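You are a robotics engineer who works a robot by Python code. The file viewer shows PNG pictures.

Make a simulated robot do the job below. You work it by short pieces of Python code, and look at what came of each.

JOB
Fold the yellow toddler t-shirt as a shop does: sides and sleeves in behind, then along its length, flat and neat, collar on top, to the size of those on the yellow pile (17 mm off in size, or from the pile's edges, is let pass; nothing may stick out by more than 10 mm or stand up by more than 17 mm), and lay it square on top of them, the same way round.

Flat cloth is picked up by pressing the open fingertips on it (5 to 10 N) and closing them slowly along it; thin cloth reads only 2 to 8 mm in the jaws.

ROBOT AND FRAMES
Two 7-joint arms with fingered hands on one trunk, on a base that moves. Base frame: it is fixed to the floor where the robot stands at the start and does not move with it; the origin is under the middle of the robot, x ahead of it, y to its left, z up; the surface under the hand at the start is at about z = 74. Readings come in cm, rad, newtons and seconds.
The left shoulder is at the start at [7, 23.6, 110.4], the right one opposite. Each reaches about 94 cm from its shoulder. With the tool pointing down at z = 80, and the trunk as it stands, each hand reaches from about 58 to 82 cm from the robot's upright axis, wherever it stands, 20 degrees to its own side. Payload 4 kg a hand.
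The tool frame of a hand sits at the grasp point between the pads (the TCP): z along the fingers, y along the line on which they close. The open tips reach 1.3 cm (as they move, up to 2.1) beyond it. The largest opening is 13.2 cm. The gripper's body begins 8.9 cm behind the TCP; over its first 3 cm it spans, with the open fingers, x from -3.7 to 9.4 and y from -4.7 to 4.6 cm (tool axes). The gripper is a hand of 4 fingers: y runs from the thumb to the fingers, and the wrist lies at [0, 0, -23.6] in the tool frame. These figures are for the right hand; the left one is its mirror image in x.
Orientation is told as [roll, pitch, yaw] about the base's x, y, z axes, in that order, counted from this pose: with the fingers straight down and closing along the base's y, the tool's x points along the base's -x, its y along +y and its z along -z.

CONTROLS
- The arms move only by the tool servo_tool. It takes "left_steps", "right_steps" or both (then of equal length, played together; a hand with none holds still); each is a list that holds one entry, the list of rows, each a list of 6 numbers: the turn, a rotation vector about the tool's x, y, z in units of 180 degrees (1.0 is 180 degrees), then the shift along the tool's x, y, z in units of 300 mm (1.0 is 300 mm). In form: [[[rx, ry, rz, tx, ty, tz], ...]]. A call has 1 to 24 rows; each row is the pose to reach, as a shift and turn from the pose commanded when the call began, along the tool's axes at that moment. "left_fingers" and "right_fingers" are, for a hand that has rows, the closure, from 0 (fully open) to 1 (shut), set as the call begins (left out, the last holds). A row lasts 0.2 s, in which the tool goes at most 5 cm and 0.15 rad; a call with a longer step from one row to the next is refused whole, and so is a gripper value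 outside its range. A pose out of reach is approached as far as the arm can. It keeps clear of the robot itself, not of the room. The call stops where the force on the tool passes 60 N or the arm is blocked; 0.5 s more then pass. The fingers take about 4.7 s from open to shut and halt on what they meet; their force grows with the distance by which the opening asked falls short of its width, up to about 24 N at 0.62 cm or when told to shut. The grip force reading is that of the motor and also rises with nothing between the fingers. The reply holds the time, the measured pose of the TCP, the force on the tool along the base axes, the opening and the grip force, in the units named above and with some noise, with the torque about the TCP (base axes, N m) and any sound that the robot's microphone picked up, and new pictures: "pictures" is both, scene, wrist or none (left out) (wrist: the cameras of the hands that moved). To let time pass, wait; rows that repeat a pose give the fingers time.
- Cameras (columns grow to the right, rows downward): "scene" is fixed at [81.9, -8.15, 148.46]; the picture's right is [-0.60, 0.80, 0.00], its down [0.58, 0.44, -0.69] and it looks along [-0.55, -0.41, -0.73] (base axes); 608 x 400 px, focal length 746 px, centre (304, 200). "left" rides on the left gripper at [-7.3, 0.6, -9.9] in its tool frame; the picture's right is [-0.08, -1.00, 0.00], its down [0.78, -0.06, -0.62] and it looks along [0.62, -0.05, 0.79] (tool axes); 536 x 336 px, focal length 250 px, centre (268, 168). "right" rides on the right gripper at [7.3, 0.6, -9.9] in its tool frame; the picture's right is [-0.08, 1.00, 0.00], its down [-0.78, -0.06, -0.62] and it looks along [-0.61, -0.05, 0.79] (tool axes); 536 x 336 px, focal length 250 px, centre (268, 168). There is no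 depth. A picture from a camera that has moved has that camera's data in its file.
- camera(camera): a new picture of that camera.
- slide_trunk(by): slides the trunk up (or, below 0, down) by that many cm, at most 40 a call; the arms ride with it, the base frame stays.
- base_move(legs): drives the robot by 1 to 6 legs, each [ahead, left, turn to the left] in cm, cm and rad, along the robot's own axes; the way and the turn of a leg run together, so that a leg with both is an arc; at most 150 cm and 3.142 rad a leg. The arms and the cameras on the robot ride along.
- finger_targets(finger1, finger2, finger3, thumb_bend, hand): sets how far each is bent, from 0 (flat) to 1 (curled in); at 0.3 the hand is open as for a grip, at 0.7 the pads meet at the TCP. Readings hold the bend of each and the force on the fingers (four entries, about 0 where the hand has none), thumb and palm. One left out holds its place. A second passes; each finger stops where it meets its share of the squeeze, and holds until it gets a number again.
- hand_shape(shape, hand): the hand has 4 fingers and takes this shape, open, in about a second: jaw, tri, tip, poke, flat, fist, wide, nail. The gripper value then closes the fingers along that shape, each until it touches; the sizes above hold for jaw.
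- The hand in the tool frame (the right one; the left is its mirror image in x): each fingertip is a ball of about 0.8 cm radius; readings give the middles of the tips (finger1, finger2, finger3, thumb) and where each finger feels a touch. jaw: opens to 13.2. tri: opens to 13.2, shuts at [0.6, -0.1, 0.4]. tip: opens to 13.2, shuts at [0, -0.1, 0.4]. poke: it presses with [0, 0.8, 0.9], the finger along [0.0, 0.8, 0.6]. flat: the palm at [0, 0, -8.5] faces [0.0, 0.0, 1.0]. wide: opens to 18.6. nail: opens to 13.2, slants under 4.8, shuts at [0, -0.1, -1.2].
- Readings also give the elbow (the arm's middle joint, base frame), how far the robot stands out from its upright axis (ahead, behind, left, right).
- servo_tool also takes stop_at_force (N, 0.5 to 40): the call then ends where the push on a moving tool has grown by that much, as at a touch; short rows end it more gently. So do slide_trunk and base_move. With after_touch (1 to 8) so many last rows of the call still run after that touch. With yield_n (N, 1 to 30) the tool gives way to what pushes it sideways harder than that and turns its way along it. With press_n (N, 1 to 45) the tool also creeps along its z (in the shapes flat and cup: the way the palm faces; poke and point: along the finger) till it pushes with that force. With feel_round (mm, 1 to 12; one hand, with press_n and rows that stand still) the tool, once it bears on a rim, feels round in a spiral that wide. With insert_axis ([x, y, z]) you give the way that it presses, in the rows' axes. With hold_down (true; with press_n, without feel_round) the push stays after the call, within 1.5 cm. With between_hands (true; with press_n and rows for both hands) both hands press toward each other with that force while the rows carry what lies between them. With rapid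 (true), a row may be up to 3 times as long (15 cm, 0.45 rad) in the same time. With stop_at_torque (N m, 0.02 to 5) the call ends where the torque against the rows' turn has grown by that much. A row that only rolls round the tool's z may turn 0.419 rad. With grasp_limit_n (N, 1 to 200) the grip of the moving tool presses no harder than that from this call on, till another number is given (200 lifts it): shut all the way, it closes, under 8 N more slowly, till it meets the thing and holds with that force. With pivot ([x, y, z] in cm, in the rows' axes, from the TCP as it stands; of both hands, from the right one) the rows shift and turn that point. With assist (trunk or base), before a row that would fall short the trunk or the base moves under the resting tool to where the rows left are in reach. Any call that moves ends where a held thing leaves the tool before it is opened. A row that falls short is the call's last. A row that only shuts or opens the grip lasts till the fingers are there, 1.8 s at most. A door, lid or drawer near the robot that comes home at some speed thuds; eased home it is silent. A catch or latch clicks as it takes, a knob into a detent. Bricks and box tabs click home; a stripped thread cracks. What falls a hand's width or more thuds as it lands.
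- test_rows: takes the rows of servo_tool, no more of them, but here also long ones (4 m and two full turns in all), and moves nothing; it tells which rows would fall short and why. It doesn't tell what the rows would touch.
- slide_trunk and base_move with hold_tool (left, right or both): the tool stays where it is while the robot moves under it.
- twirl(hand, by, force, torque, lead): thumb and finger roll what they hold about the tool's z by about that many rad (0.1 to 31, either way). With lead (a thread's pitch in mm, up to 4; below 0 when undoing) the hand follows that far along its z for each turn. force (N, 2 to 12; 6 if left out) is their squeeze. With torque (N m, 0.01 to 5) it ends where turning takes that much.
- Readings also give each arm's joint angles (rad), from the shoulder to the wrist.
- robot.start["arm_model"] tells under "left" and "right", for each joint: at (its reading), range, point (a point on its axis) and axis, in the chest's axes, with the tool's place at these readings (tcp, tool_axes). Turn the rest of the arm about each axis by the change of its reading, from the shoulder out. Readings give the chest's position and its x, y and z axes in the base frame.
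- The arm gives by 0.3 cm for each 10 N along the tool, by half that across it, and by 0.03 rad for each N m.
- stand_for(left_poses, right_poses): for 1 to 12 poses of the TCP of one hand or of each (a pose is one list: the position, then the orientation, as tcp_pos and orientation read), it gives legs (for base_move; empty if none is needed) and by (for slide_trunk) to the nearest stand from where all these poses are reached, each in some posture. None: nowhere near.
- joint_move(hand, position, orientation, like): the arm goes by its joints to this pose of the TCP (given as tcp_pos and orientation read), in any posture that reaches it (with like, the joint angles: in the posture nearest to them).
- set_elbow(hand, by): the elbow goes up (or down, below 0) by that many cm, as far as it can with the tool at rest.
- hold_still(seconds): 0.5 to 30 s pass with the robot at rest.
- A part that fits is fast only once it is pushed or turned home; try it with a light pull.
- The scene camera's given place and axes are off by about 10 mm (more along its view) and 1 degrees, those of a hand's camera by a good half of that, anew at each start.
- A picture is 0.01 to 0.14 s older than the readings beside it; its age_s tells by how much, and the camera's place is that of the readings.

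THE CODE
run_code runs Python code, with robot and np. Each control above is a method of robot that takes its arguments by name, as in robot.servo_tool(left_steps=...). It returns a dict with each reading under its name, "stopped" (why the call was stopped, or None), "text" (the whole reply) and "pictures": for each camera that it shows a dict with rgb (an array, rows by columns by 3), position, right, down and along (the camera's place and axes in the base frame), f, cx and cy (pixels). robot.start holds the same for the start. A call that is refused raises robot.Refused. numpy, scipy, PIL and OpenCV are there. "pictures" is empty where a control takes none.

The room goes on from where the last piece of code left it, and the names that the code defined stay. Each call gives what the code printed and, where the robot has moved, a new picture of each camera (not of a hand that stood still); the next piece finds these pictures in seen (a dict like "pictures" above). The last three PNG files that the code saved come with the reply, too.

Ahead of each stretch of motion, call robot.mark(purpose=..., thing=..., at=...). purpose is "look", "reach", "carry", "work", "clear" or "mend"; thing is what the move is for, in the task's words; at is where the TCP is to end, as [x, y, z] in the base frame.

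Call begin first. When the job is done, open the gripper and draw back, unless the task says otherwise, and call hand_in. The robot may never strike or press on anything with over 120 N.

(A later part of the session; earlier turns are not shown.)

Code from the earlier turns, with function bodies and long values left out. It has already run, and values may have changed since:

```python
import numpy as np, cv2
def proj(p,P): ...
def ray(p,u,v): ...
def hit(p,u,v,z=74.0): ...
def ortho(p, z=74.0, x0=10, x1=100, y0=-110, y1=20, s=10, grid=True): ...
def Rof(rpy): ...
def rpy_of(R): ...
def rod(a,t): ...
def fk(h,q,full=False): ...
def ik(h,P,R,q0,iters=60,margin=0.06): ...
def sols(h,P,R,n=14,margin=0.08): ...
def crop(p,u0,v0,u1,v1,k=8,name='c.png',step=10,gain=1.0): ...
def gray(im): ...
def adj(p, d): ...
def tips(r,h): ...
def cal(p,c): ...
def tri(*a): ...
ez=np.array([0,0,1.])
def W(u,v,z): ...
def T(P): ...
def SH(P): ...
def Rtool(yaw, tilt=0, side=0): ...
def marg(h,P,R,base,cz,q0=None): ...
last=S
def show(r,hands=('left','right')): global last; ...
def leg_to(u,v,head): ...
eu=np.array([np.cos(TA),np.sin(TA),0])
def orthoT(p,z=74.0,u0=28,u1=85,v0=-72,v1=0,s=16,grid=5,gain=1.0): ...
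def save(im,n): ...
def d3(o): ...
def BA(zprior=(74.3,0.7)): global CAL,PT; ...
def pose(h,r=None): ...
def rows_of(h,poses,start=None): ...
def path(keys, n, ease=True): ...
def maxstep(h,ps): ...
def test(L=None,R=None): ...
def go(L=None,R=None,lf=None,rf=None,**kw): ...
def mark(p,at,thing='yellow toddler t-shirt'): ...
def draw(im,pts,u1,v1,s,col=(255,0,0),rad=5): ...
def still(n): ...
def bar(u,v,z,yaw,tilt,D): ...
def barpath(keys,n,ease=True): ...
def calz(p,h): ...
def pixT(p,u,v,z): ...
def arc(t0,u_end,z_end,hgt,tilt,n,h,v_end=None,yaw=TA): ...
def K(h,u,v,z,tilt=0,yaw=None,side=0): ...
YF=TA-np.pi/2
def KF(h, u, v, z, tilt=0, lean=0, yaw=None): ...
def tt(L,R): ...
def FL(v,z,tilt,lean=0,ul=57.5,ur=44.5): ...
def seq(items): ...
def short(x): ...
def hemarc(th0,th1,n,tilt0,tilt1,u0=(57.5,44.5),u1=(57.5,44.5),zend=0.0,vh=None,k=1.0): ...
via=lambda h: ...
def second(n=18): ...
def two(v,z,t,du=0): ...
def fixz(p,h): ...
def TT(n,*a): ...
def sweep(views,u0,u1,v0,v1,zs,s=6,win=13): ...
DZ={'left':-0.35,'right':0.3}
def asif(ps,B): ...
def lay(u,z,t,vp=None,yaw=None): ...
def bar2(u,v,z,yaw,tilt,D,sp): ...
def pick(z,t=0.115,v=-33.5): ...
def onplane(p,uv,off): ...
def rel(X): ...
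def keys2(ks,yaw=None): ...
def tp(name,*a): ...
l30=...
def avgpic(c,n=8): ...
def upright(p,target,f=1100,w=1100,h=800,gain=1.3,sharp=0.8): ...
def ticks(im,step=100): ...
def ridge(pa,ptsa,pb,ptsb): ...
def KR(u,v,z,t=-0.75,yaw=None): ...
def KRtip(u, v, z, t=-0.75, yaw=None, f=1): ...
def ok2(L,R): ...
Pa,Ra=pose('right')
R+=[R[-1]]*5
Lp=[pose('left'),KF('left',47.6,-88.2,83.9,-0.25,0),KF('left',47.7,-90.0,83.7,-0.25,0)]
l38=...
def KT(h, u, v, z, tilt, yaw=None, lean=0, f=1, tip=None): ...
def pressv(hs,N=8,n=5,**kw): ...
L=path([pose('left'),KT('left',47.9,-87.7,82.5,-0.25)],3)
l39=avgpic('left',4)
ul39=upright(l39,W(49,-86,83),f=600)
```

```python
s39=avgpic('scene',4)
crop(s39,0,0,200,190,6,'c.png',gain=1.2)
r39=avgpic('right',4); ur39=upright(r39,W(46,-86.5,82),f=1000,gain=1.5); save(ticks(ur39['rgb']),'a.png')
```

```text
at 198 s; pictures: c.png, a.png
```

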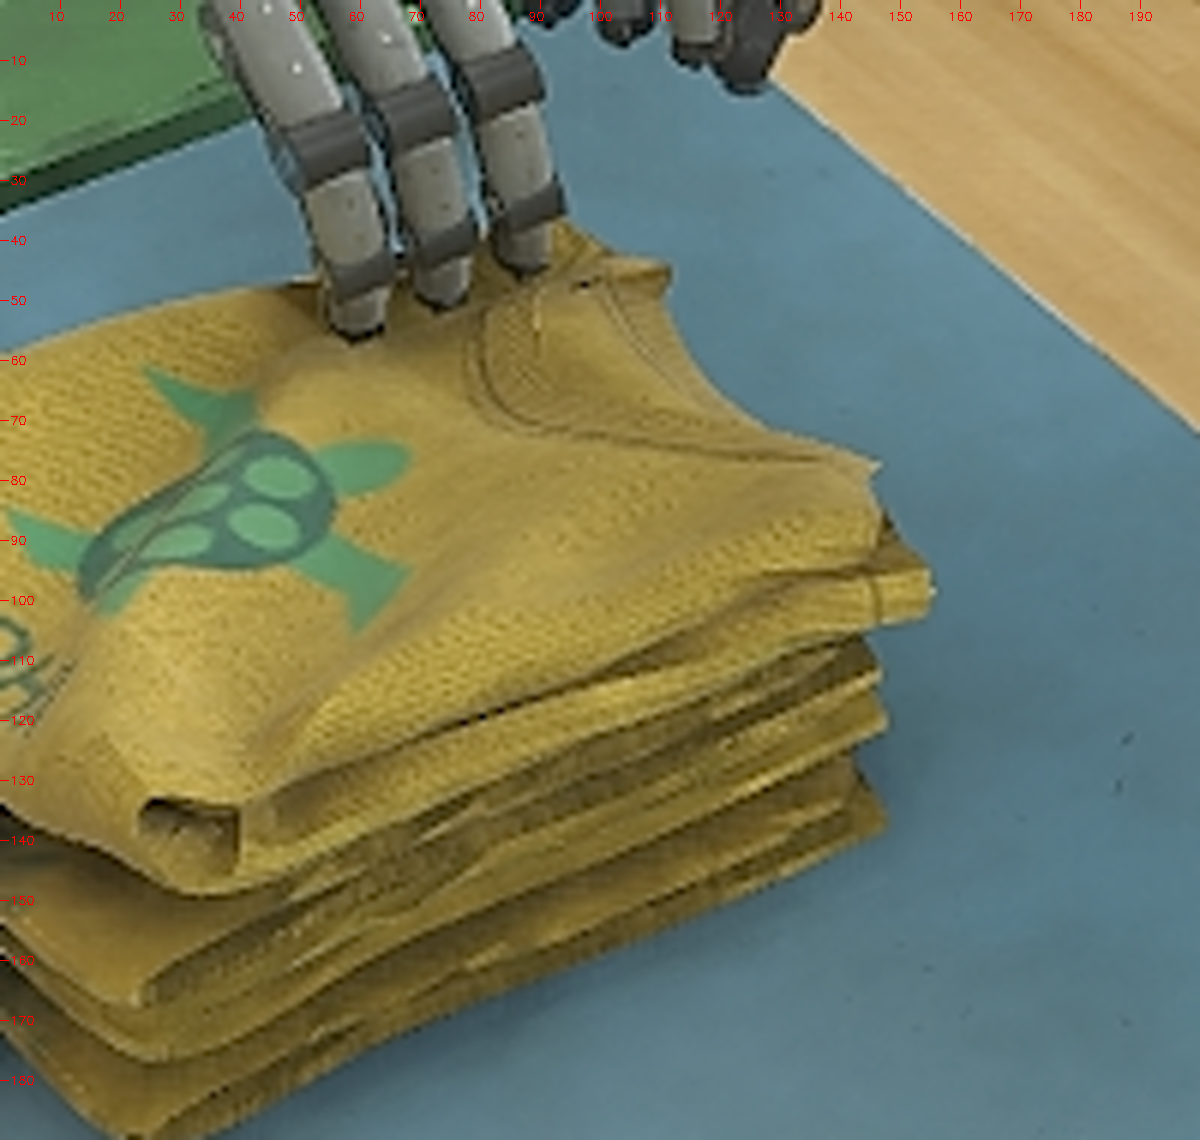

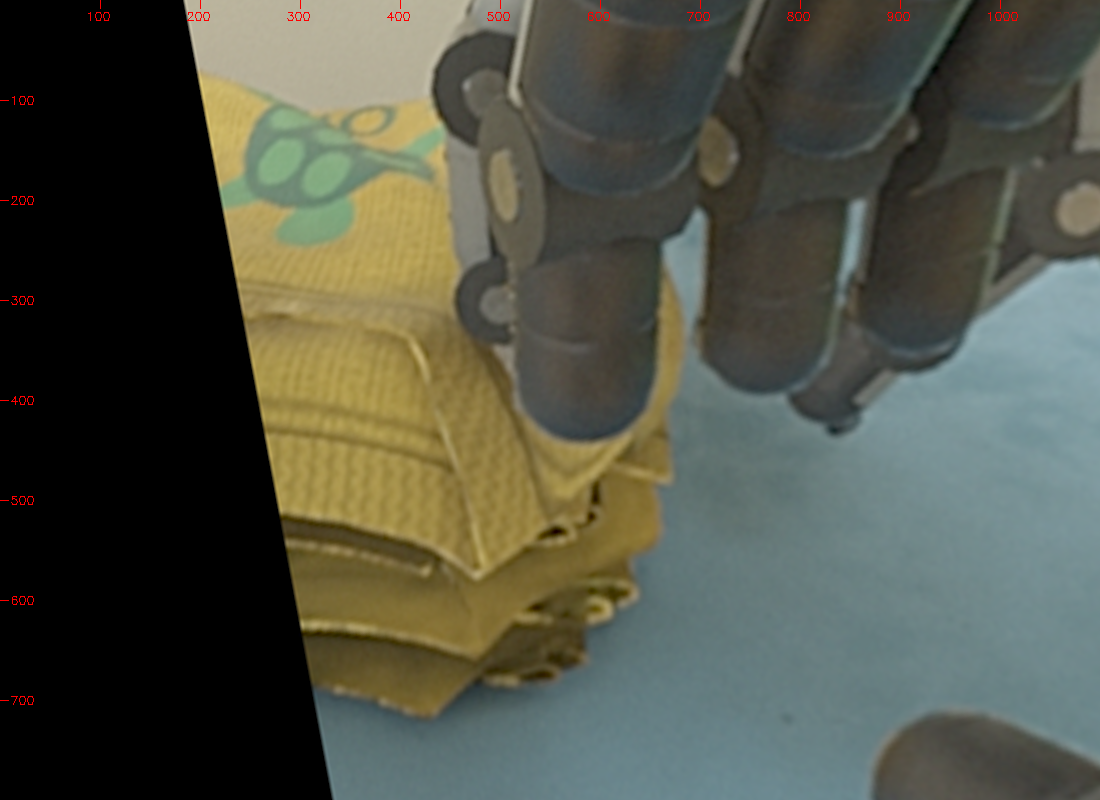

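```python
Lp=[pose('left'),KT('left',47.85,-87.5,83.1,-0.25),KT('left',47.8,-86.6,83.7,-0.24),KT('left',48,-85.8,86.5,-0.2),KF('left',50,-81,91,0,0),KF('left',52,-75,93,0.15,0)]
L=path(Lp[:3],4,ease=False)+path(Lp[2:],13)
Rp=[pose('right'),KR(41,-94.5,88.5,-0.55,YF-0.75),KF('right',48,-94,92,-0.3,0,YF-0.25),KF('right',54,-92,93,-0.2,0)]
R=[pose('right')]*4+path(Rp,13)
if ok2(L,R):
    mark('work',L[2][0])
    r=go(L=L,R=R,pictures='both')
    r40=avgpic('right',6); l40=avgpic('left',6); s40=avgpic('scene',4)
    crop(s40,0,0,200,190,6,'c.png',gain=1.2)
    save(np.hstack([orthoT(l40,82.5,38,70,-96,-66,20,gain=1.2),orthoT(r40,82.5,38,70,-96,-66,20,gain=1.3)]),'a.png')
```

```text
['right hand would fall short: row 6, 7, 8, 9, 10, 11 (row 6: joint 3, 4 at its end (1 is at the shoulder); shor'] [1.9  0.04] [2.02 0.11]
at 198 s; pictures: scene
```

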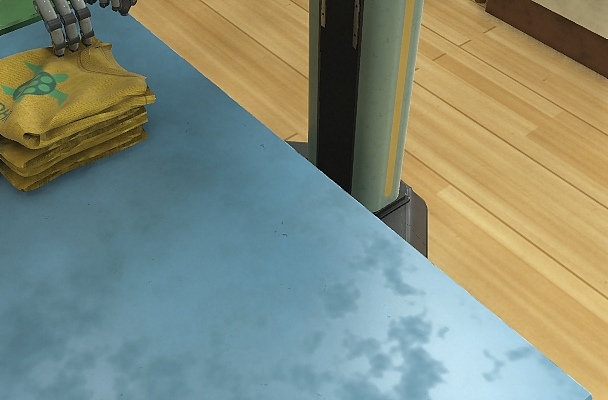

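```python
Rp=[pose('right'),KR(41.5,-95.5,84.5,-0.6,YF-0.8),KF('right',48.5,-97,87.5,-0.35,0,YF-0.3),KF('right',54,-92.5,92.5,-0.2,0)]
R=[pose('right')]*4+path(Rp,13)
if ok2(L,R):
    mark('work',L[2][0])
    r=go(L=L,R=R,pictures='both')
    r40=avgpic('right',6); l40=avgpic('left',6); s40=avgpic('scene',4)
    crop(s40,0,0,200,190,6,'c.png',gain=1.2)
    save(np.hstack([orthoT(l40,82.5,38,70,-96,-66,20,gain=1.2),orthoT(r40,82.5,38,70,-96,-66,20,gain=1.3)]),'a.png')
```

```text
ok [1.9  0.04] [2.35 0.11]
t 202.4 stopped None base [-11.21, -79.19, -0.23] chest z 128.45
  left T [ 52.03 -74.92  92.41] rpy [-0.155, 0.002, -0.22] F [0.4, -0.1, 0.1] w 3.59 gf 0.1 ff [0.0, 0.0, 0.0, 0.0, 0.0, 0.0]
     q [1.758, 0.456, -1.97, 1.963, -1.059, 0.047, -1.646] elbow [ 46. -44. 133.]
  right T [ 53.95 -92.51  92.8 ] rpy [0.197, 0.001, -0.218] F [0.2, -0.3, 0.5] w 3.74 gf 0.0 ff [0.0, 0.1, 0.1, 0.1, 0.0, 0.0]
     q [1.728, 0.663, -1.936, 1.953, -1.089, 0.075, 1.267] elbow [  42. -123.  132.]
at 202 s; pictures: scene, right, left, c.png, a.png
```

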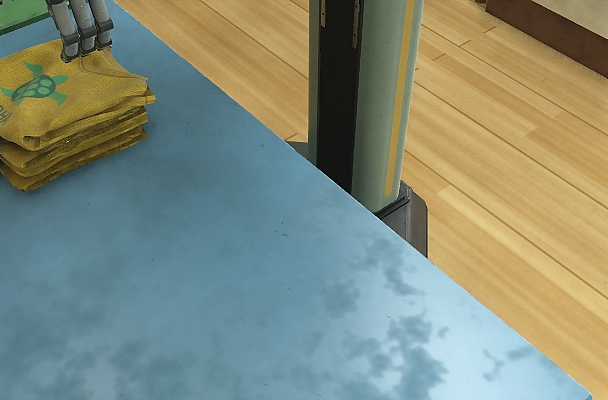

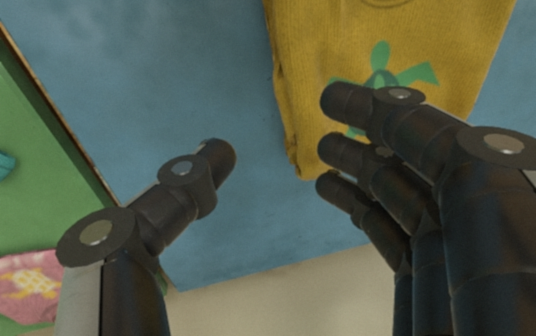

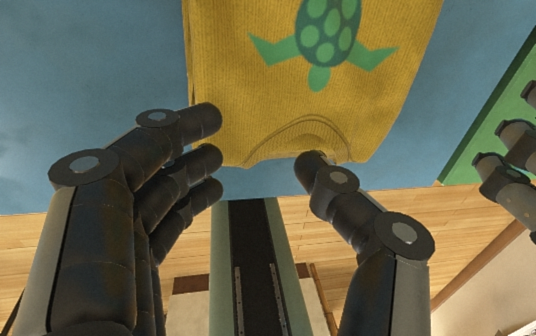

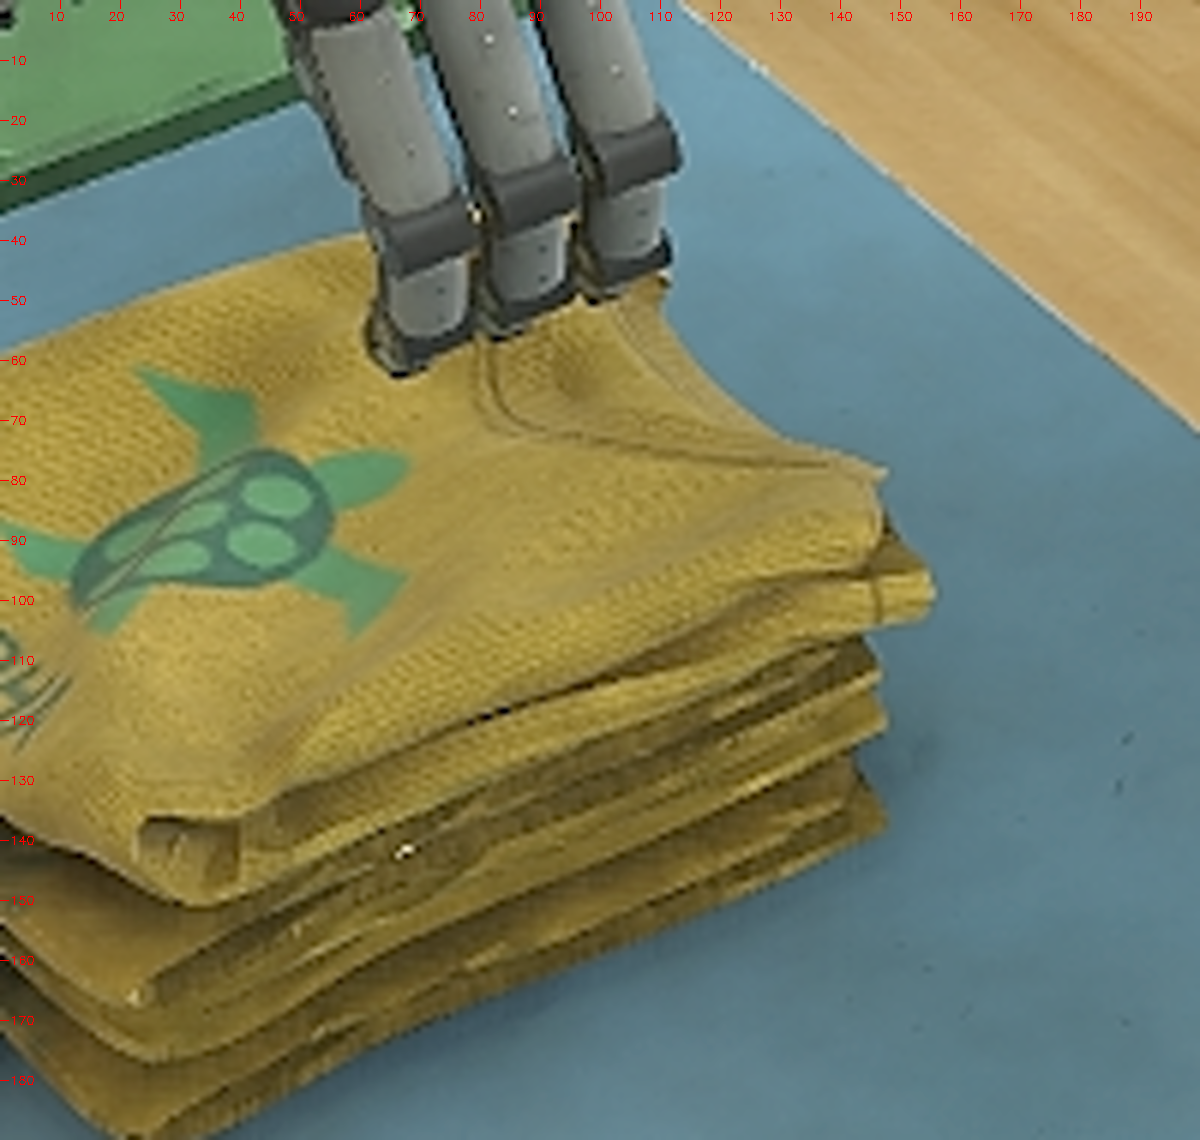

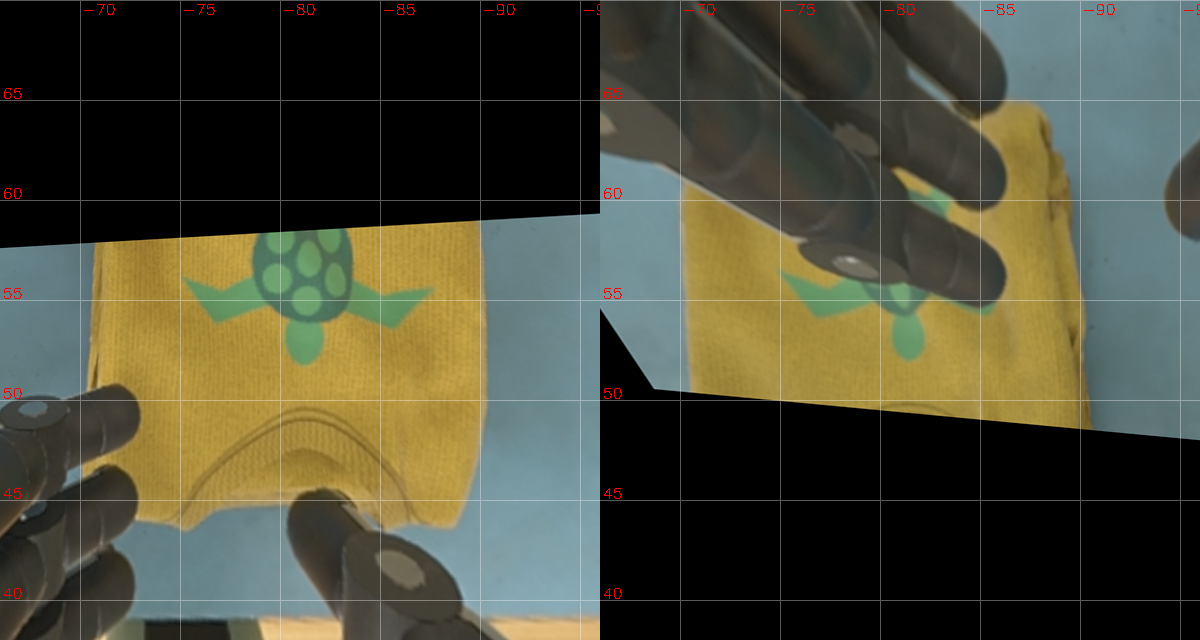

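```python
a=orthoT(r40,81.5,46,68,-94,-82,45,grid=2,gain=1.5); b=orthoT(l38,81.5,40,62,-94,-82,45,grid=2,gain=1.3); 
save(np.hstack([a,b]),'a.png')
a=orthoT(l40,81.5,40,60,-77,-66,45,grid=2,gain=1.3); b=orthoT(l30,81.5,40,60,-77,-66,45,grid=2,gain=1.3)
save(np.hstack([a,b]),'b.png')
def opt(p,z,u,v): 
    uv,_=proj(p,W(u,v,z)); return (p,tuple(uv))
tp('head',(s40,(68.3,77)),opt(l40,82.5,51.8,-81.2),opt(r40,82.5,52.0,-81.35))
tp('L flipper',(s40,(58.3,106.5)),opt(l40,82.5,56.2,-75.1),opt(r40,82.5,56.6,-74.9))
tp('R flipper',(s40,(22.5,61)),opt(l40,82.5,55.6,-87.7))
tp('collar tip L',(s40,(148,78.5)),opt(l40,82.5,43.5,-75.4))
tp('collar front',(s40,(82,66)),opt(l40,82.5,49.1,-81.3))
print(T(l40['position']),T(r40['position']),T(l38['position']))
```

```text
head [ 51.91 -81.24  82.39] [array([-0. , -0.4]), array([ 0.3, -1.7]), array([ 0.8, -1.7])]
L flipper [ 56.37 -75.16  82.86] [array([0.3, 0.1]), array([ 1.4, -1.6]), array([ 1.2, -0.8])]
R flipper [ 55.98 -86.62  84.02] [array([ 0.5, -0.1]), array([ 0.6, -1. ])]
collar tip L [ 42.18 -75.59  80.76] [array([ 0.2, -0.3]), array([-0.1, -0.4])]
collar front [ 49.61 -80.92  83.41] [array([ 0.1, -0.2]), array([-0. , -0.4])]
[ 59.696 -73.084 102.779] [ 47.101 -93.922 101.733] [ 55.353 -92.198  93.61 ]
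at 202 s; pictures: a.png, b.png
```

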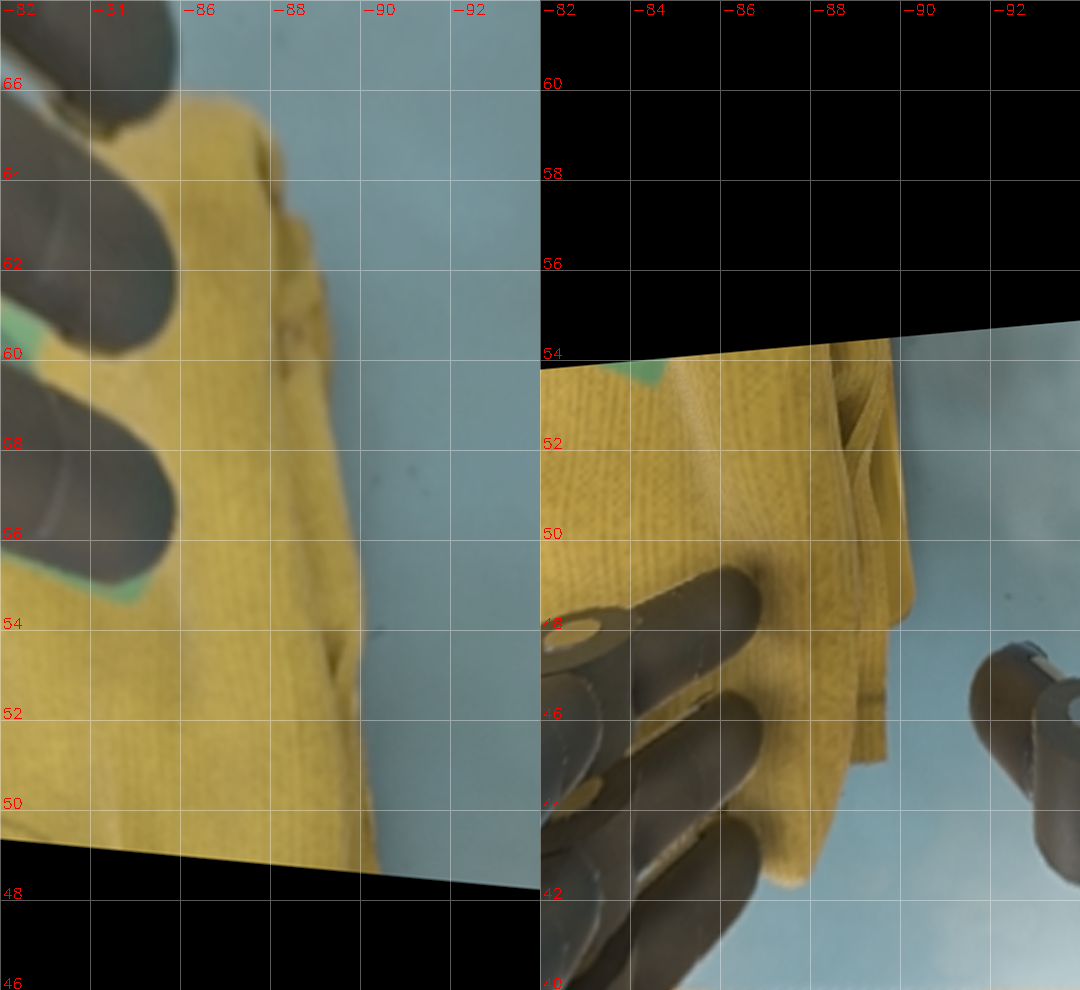

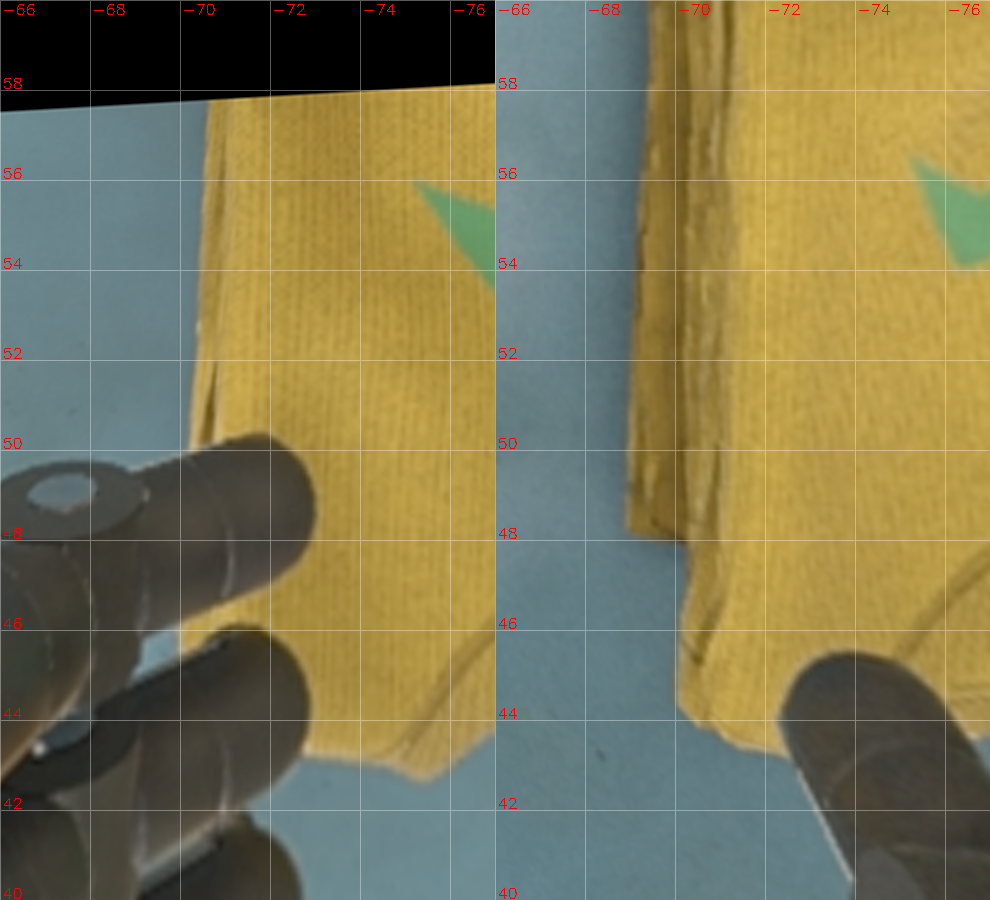

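```python
THUMB50=[-0.03,-4.38,0.37]
Lp=[pose('left'),KT('left',48.3,-74.2,87,0.22),KT('left',47.8,-74.4,84.3,0.25),KT('left',47.8,-74.3,83.05,0.25)]
L=path(Lp,9)+path([Lp[-1],KT('left',47.8,-73.3,82.9,0.25)],4,ease=False)
Rp=[pose('right'),KT('right',55.2,-95,85,-0.55,tip=THUMB50),KT('right',55.3,-92.2,80.8,-0.65,tip=THUMB50)]
R=path(Rp,13)
if ok2(L,R):
    mark('work',L[-1][0])
    r=go(L=L,R=R,rf=0.5,pictures='both')
    for h in ('left','right'): print('   tips',h,[(T(t)-[0,0,DZ[h]]).round(1) for t in tips(r,h)])
    r41=avgpic('right',6); l41=avgpic('left',6); s41=avgpic('scene',4)
    crop(s41,0,0,200,190,6,'c.png',gain=1.2)
    ur41=upright(r41,W(55,-88.5,82),f=750,gain=1.5); save(ticks(ur41['rgb']),'a.png')
    ul41=upright(l41,W(48,-74,82),f=600); save(ticks(ul41['rgb']),'b.png')
```

```text
ok [1.29 0.01] [1.17 0.05]
t 205.6 stopped None base [-11.21, -79.19, -0.23] chest z 128.35
  left T [ 47.76 -75.6   83.77] rpy [-0.244, -0.002, -0.211] F [0.2, -0.5, 0.1] w 3.59 gf 0.0 ff [0.0, 0.0, 0.0, 0.0, 0.0, 0.1]
     q [1.569, 0.496, -2.058, 2.002, -0.874, -0.175, -1.71] elbow [ 46. -43. 127.]
  right T [ 55.31 -88.87  84.06] rpy [0.651, -0.002, -0.211] F [0.2, 0.3, 0.4] w 6.47 gf 0.1 ff [0.0, 0.1, 0.1, 0.0, 0.0, 0.1]
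     q [1.403, 0.799, -1.948, 1.761, -0.586, 0.197, 0.913] elbow [  38. -127.  123.]
   tips left [array([ 50. , -73.2,  83.1]), array([ 47.8, -73.3,  82.9]), array([ 45.4, -73.2,  82.9]), array([ 47.8, -78.4,  84.4])]
   tips right [array([ 53. , -85.3,  85.9]), array([ 55.3, -85.4,  85.8]), array([ 57.6, -85.3,  85.7]), array([ 55.3, -92. ,  81. ])]
at 206 s; pictures: scene, right, left, c.png, a.png, b.png
```

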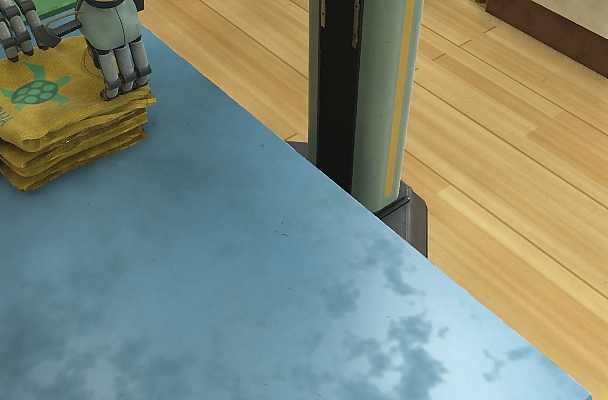

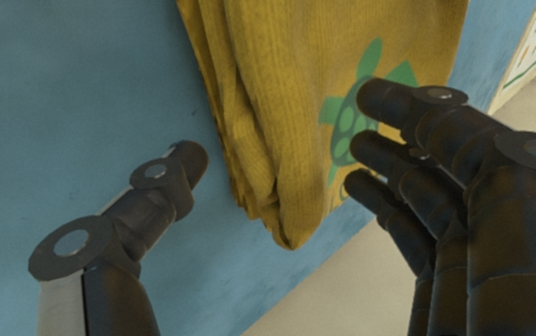

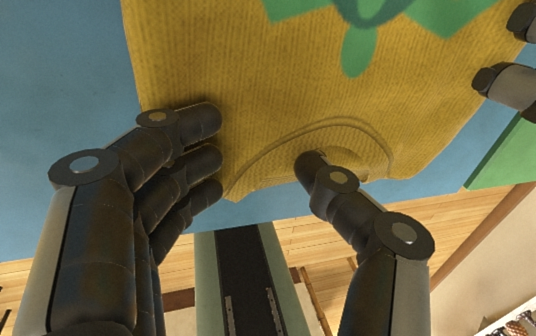

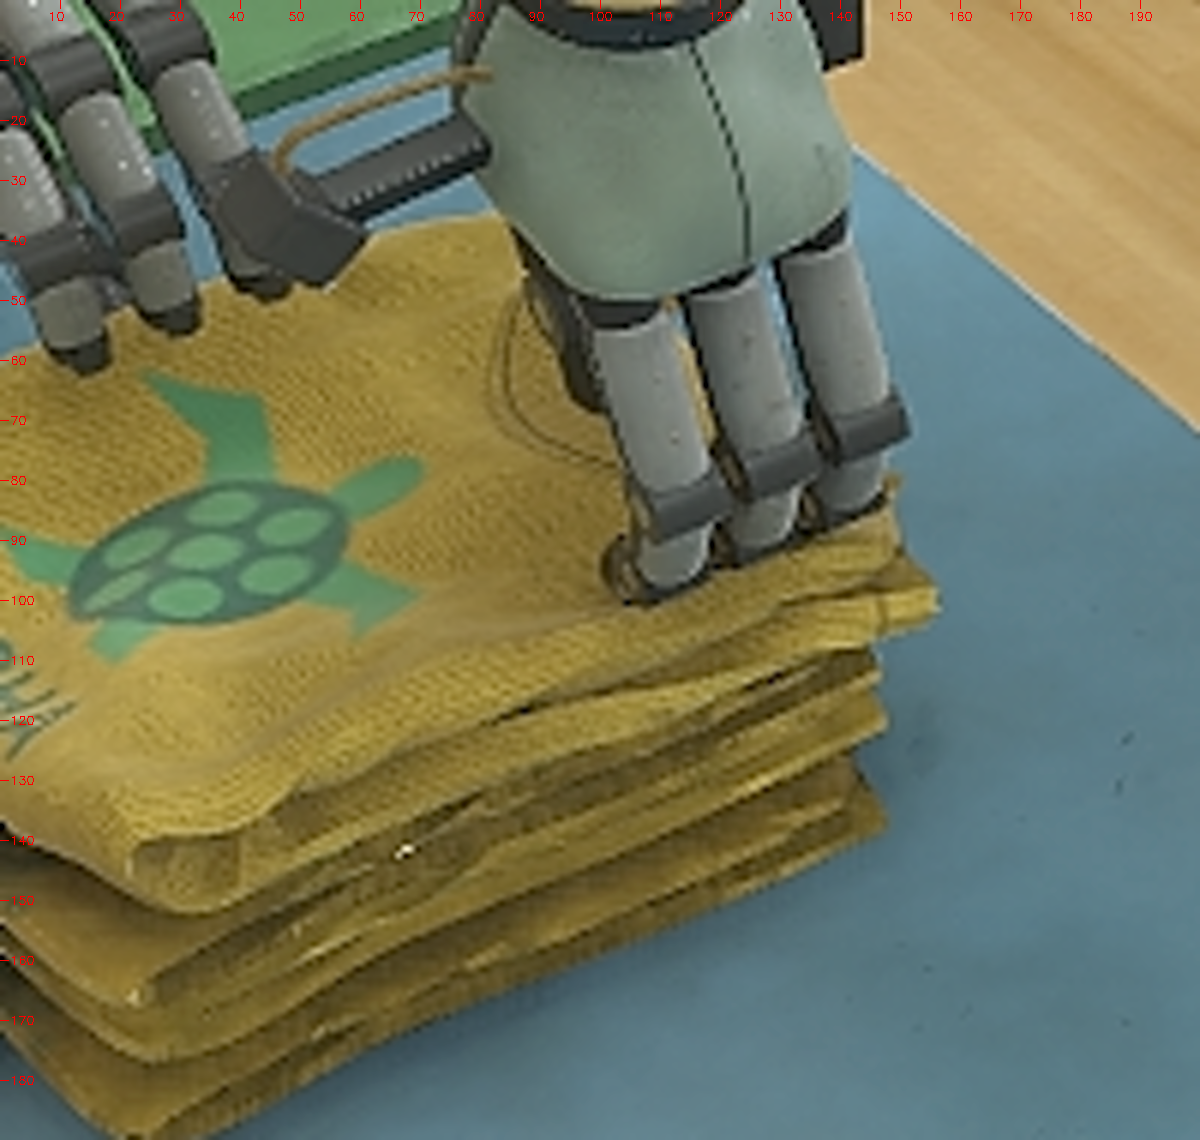

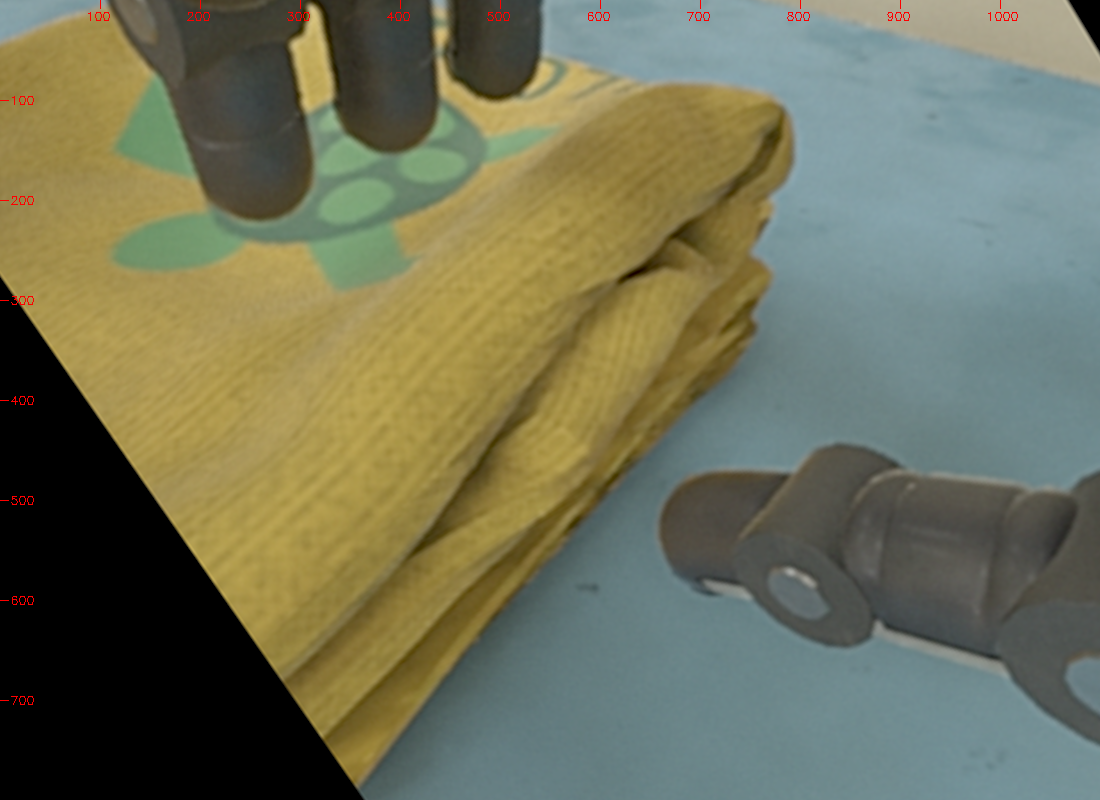

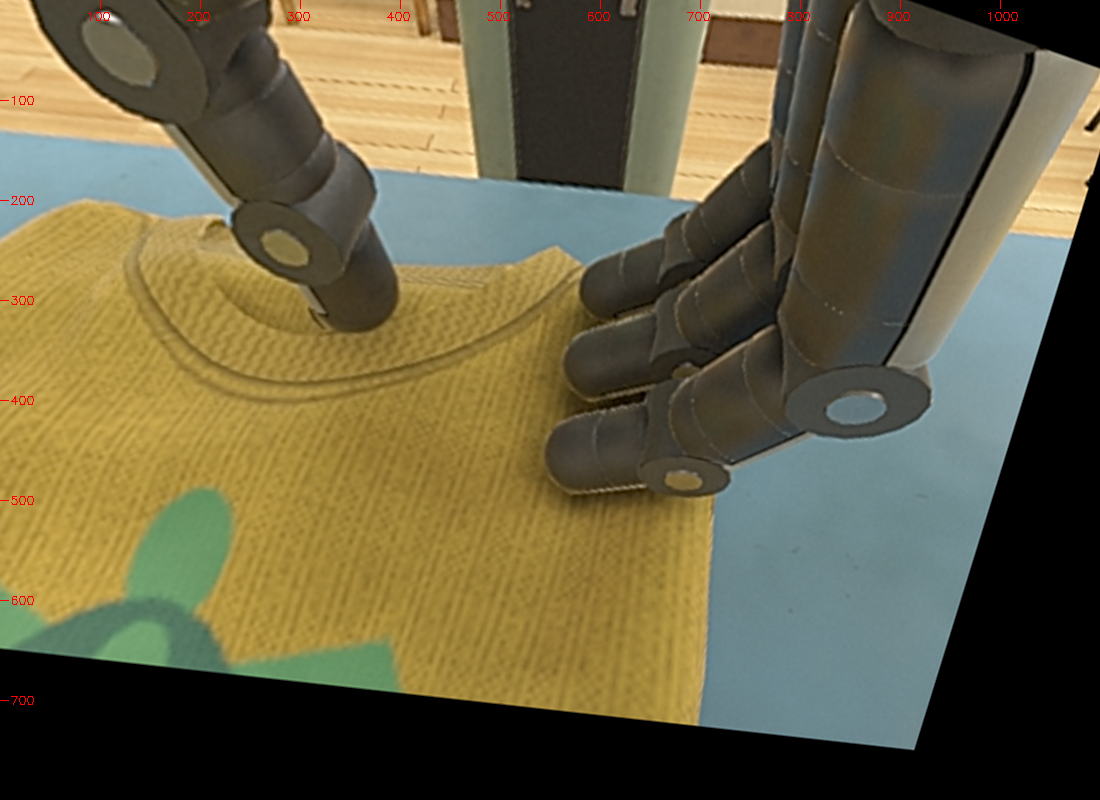

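```python
TH=last['right_fingertips'][3]
Rp=[pose('right'),KT('right',55.5,-90.4,81.1,-0.65,tip=TH),KT('right',55.7,-88.9,81.7,-0.65,tip=TH)]
R=[pose('right')]+path(Rp,7)
L=path([pose('left'),KT('left',47.8,-73.2,82.35,0.25)],3); L+=[L[-1]]*5
if ok2(L,R):
    mark('work',R[-1][0])
    r=go(L=L,R=R,pictures='both')
    for h in ('left','right'): print('   tips',h,[(T(t)-[0,0,DZ[h]]).round(1) for t in tips(r,h)])
    r42=avgpic('right',6); s42=avgpic('scene',4)
    crop(s42,0,0,200,190,6,'c.png',gain=1.2)
    ur42=upright(r42,W(55,-88.5,82),f=750,gain=1.5); save(ticks(ur42['rgb']),'a.png')
```

```text
ok [0.2 0. ] [0.54 0.  ]
t 210.7 stopped None base [-11.21, -79.19, -0.23] chest z 128.35
  left T [ 47.83 -75.54  83.28] rpy [-0.257, -0.002, -0.213] F [0.3, -0.4, 1.1] w 3.67 gf 0.1 ff [0.0, 0.1, 0.0, 0.0, 0.1, 0.0]
     q [1.557, 0.504, -2.061, 1.995, -0.855, -0.18, -1.731] elbow [ 45. -42. 126.]
  right T [ 55.73 -85.79  84.75] rpy [0.651, 0.0, -0.218] F [0.4, 0.1, 0.1] w 6.47 gf 0.1 ff [0.0, 0.0, 0.0, 0.0, 0.0, 0.0]
     q [1.396, 0.738, -1.916, 1.758, -0.597, 0.159, 0.97] elbow [  40. -125.  122.]
   tips left [array([ 50.1, -73.2,  82.5]), array([ 47.8, -73.2,  82.5]), array([ 45.5, -73.1,  82.3]), array([ 47.9, -78.4,  84. ])]
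   tips right [array([ 53.4, -82.2,  86.6]), array([ 55.8, -82.3,  86.5]), array([ 58. , -82.3,  86.4]), array([ 55.7, -88.9,  81.7])]
at 211 s; pictures: scene, right, left, c.png, a.png
```

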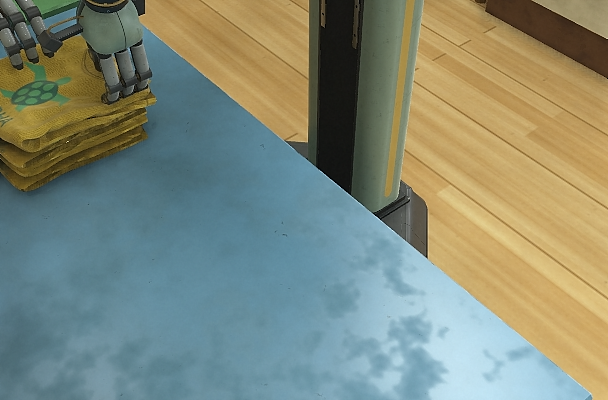

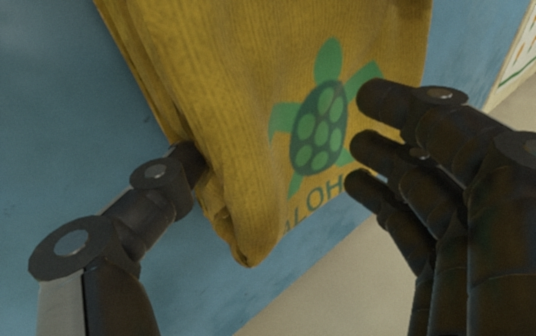

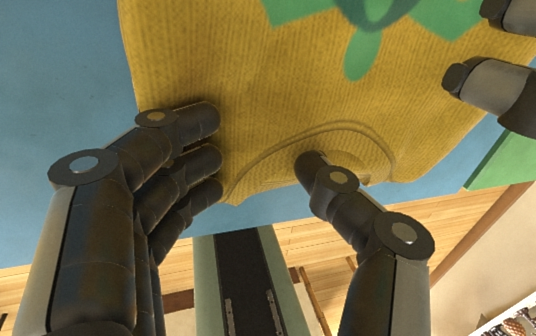

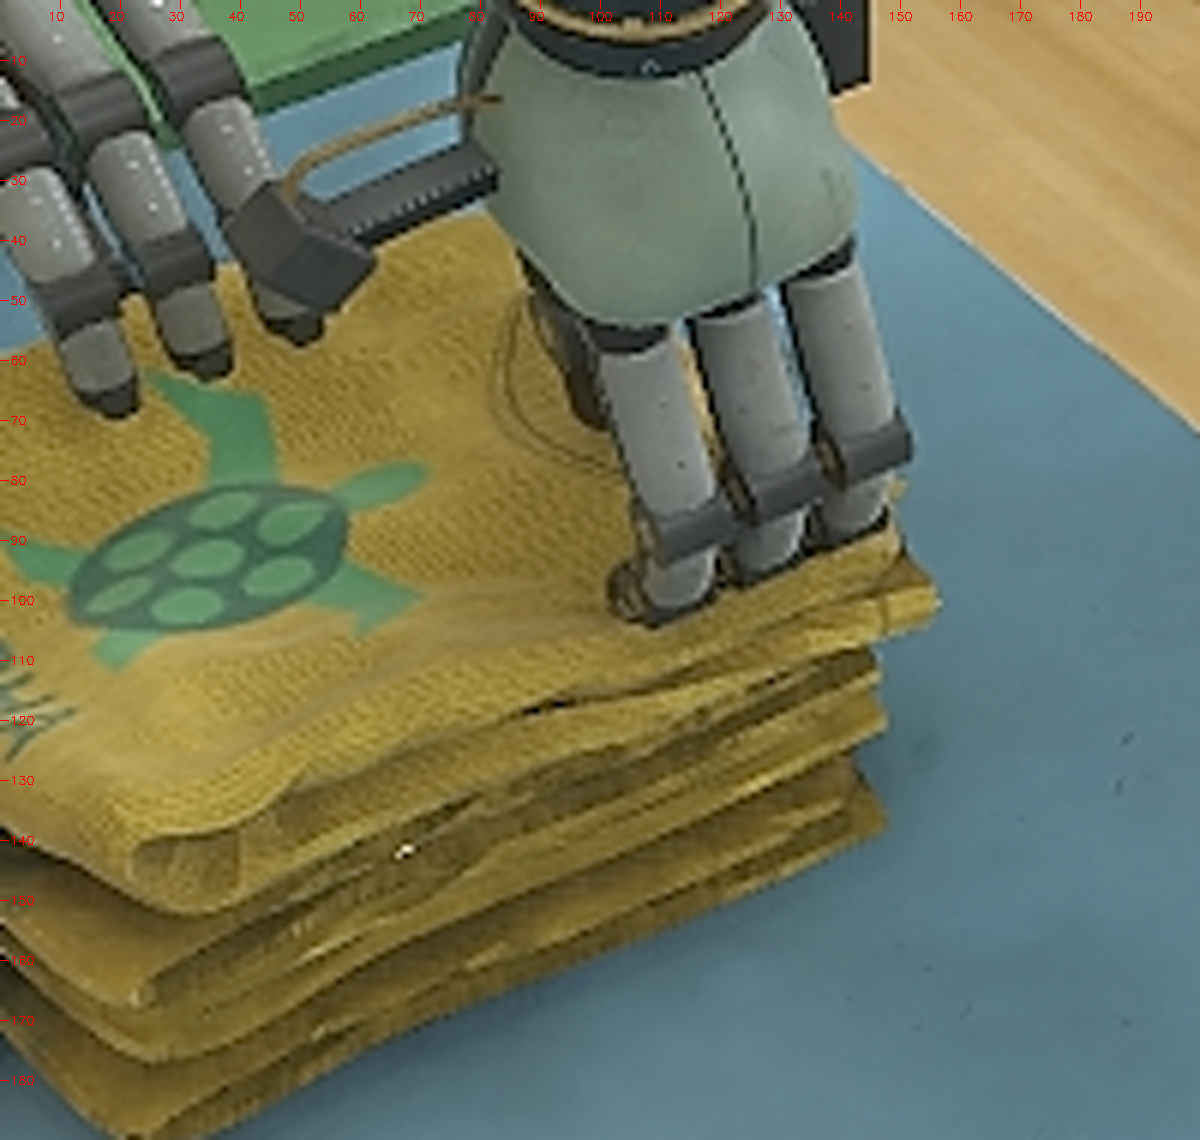

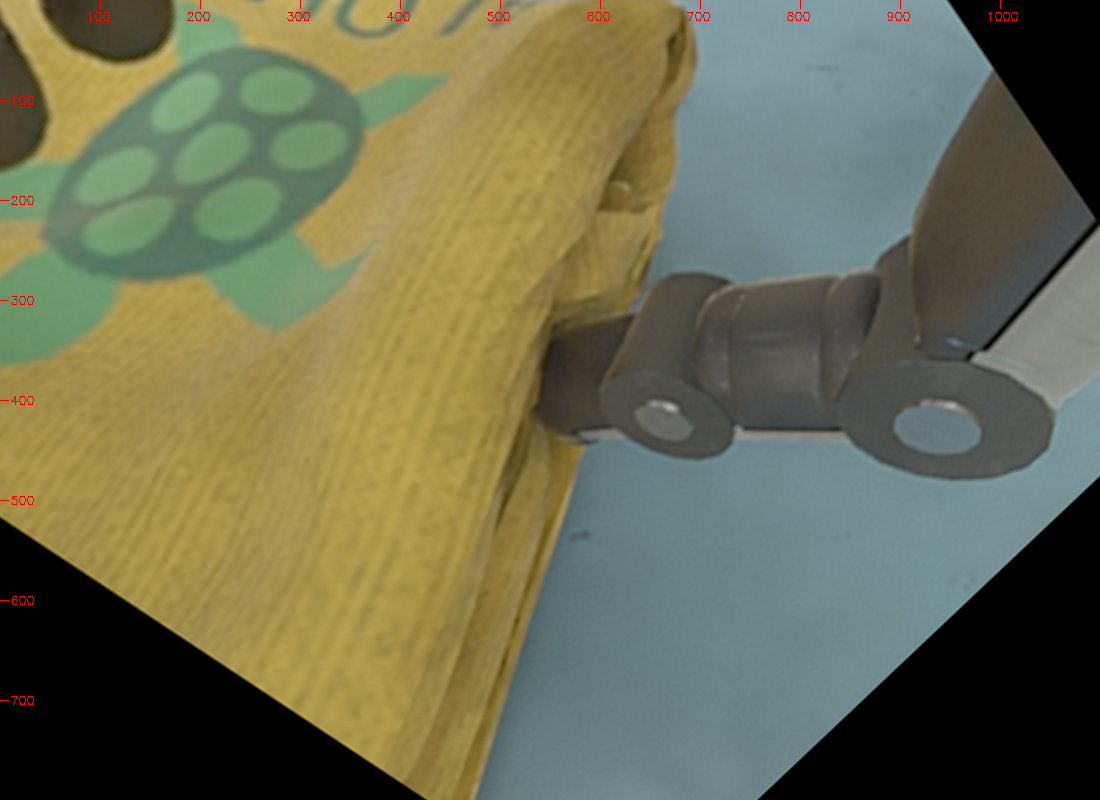

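```python
Rp=[pose('right'),KT('right',55.6,-91.0,81.9,-0.62,tip=TH),KT('right',55.2,-86.4,86.0,-0.45),KT('right',55,-86.9,84.8,-0.33),KT('right',55,-86.8,82.7,-0.3)]
R=path(Rp,12)
Lp=[pose('left'),KT('left',48.3,-73.2,84.6,0.25),KT('left',51.3,-73.1,85.6,0.23),KT('left',54.5,-73.0,84.6,0.2),KT('left',55,-73.0,82.7,0.2)]
L=path(Lp,12)
if ok2(L,R):
    mark('work',R[-1][0])
    r=go(L=L,R=R)
    r=pressv(['left','right'],7,6,pictures='both')
    r43=avgpic('right',6); s43=avgpic('scene',4); l43=avgpic('left',4)
    crop(s43,0,0,200,190,6,'c.png',gain=1.2)
    ur43=upright(r43,W(56,-88.5,82),f=750,gain=1.5); save(ticks(ur43['rgb']),'a.png')
    ul43=upright(l43,W(52,-76,82),f=600); save(ticks(ul43['rgb']),'b.png')
```

```text
ok [1.17 0.01] [0.96 0.04]
t 214.4 stopped None base [-11.21, -79.19, -0.23] chest z 128.07
  left T [ 54.96 -75.46  83.33] rpy [-0.196, 0.002, -0.22] F [0.5, -0.1, 0.9] w 3.63 gf 0.1 ff [0.0, 0.1, 0.0, 0.0, 0.0, 0.1]
     q [1.599, 0.405, -2.065, 1.751, -0.901, -0.014, -1.813] elbow [ 47. -46. 127.]
  right T [ 55.02 -90.82  82.2 ] rpy [0.3, 0.0, -0.215] F [0.0, 0.3, 0.8] w 6.47 gf 0.1 ff [0.0, 0.0, 0.0, 0.0, 0.1, 0.1]
     q [1.517, 0.63, -2.011, 1.777, -0.846, -0.003, 1.091] elbow [  42. -122.  125.]
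t 216.1 stopped None base [-11.21, -79.19, -0.23] chest z 128.07
  left T [ 54.98 -75.59  82.81] rpy [-0.192, 0.0, -0.218] F [-0.2, 1.2, 4.4] w 3.74 gf 0.1 ff [0.0, 0.1, 0.1, 0.1, 0.1, 0.0]
     q [1.587, 0.396, -2.068, 1.735, -0.895, -0.017, -1.819] elbow [ 47. -46. 127.]
  right T [ 55.   -90.66  81.67] rpy [0.306, -0.002, -0.213] F [-0.2, -1.3, 4.2] w 6.51 gf 0.0 ff [0.1, 0.0, 0.0, 0.0, 0.0, 0.1]
     q [1.503, 0.627, -2.011, 1.765, -0.834, -0.007, 1.082] elbow [  42. -122.  125.]
   tips left [array([ 57.3, -73.1,  82.2]), array([ 55. , -73.2,  82.2]), array([ 52.7, -73.1,  82.2]), array([ 55. , -78.4,  83.3])]
   tips right [array([ 52.7, -86.5,  82.1]), array([ 55. , -86.7,  82.1]), array([ 57.3, -86.6,  82.1]), array([ 55. , -94.6,  79.8])]
at 216 s; pictures: scene, right, left, c.png, a.png, b.png
```

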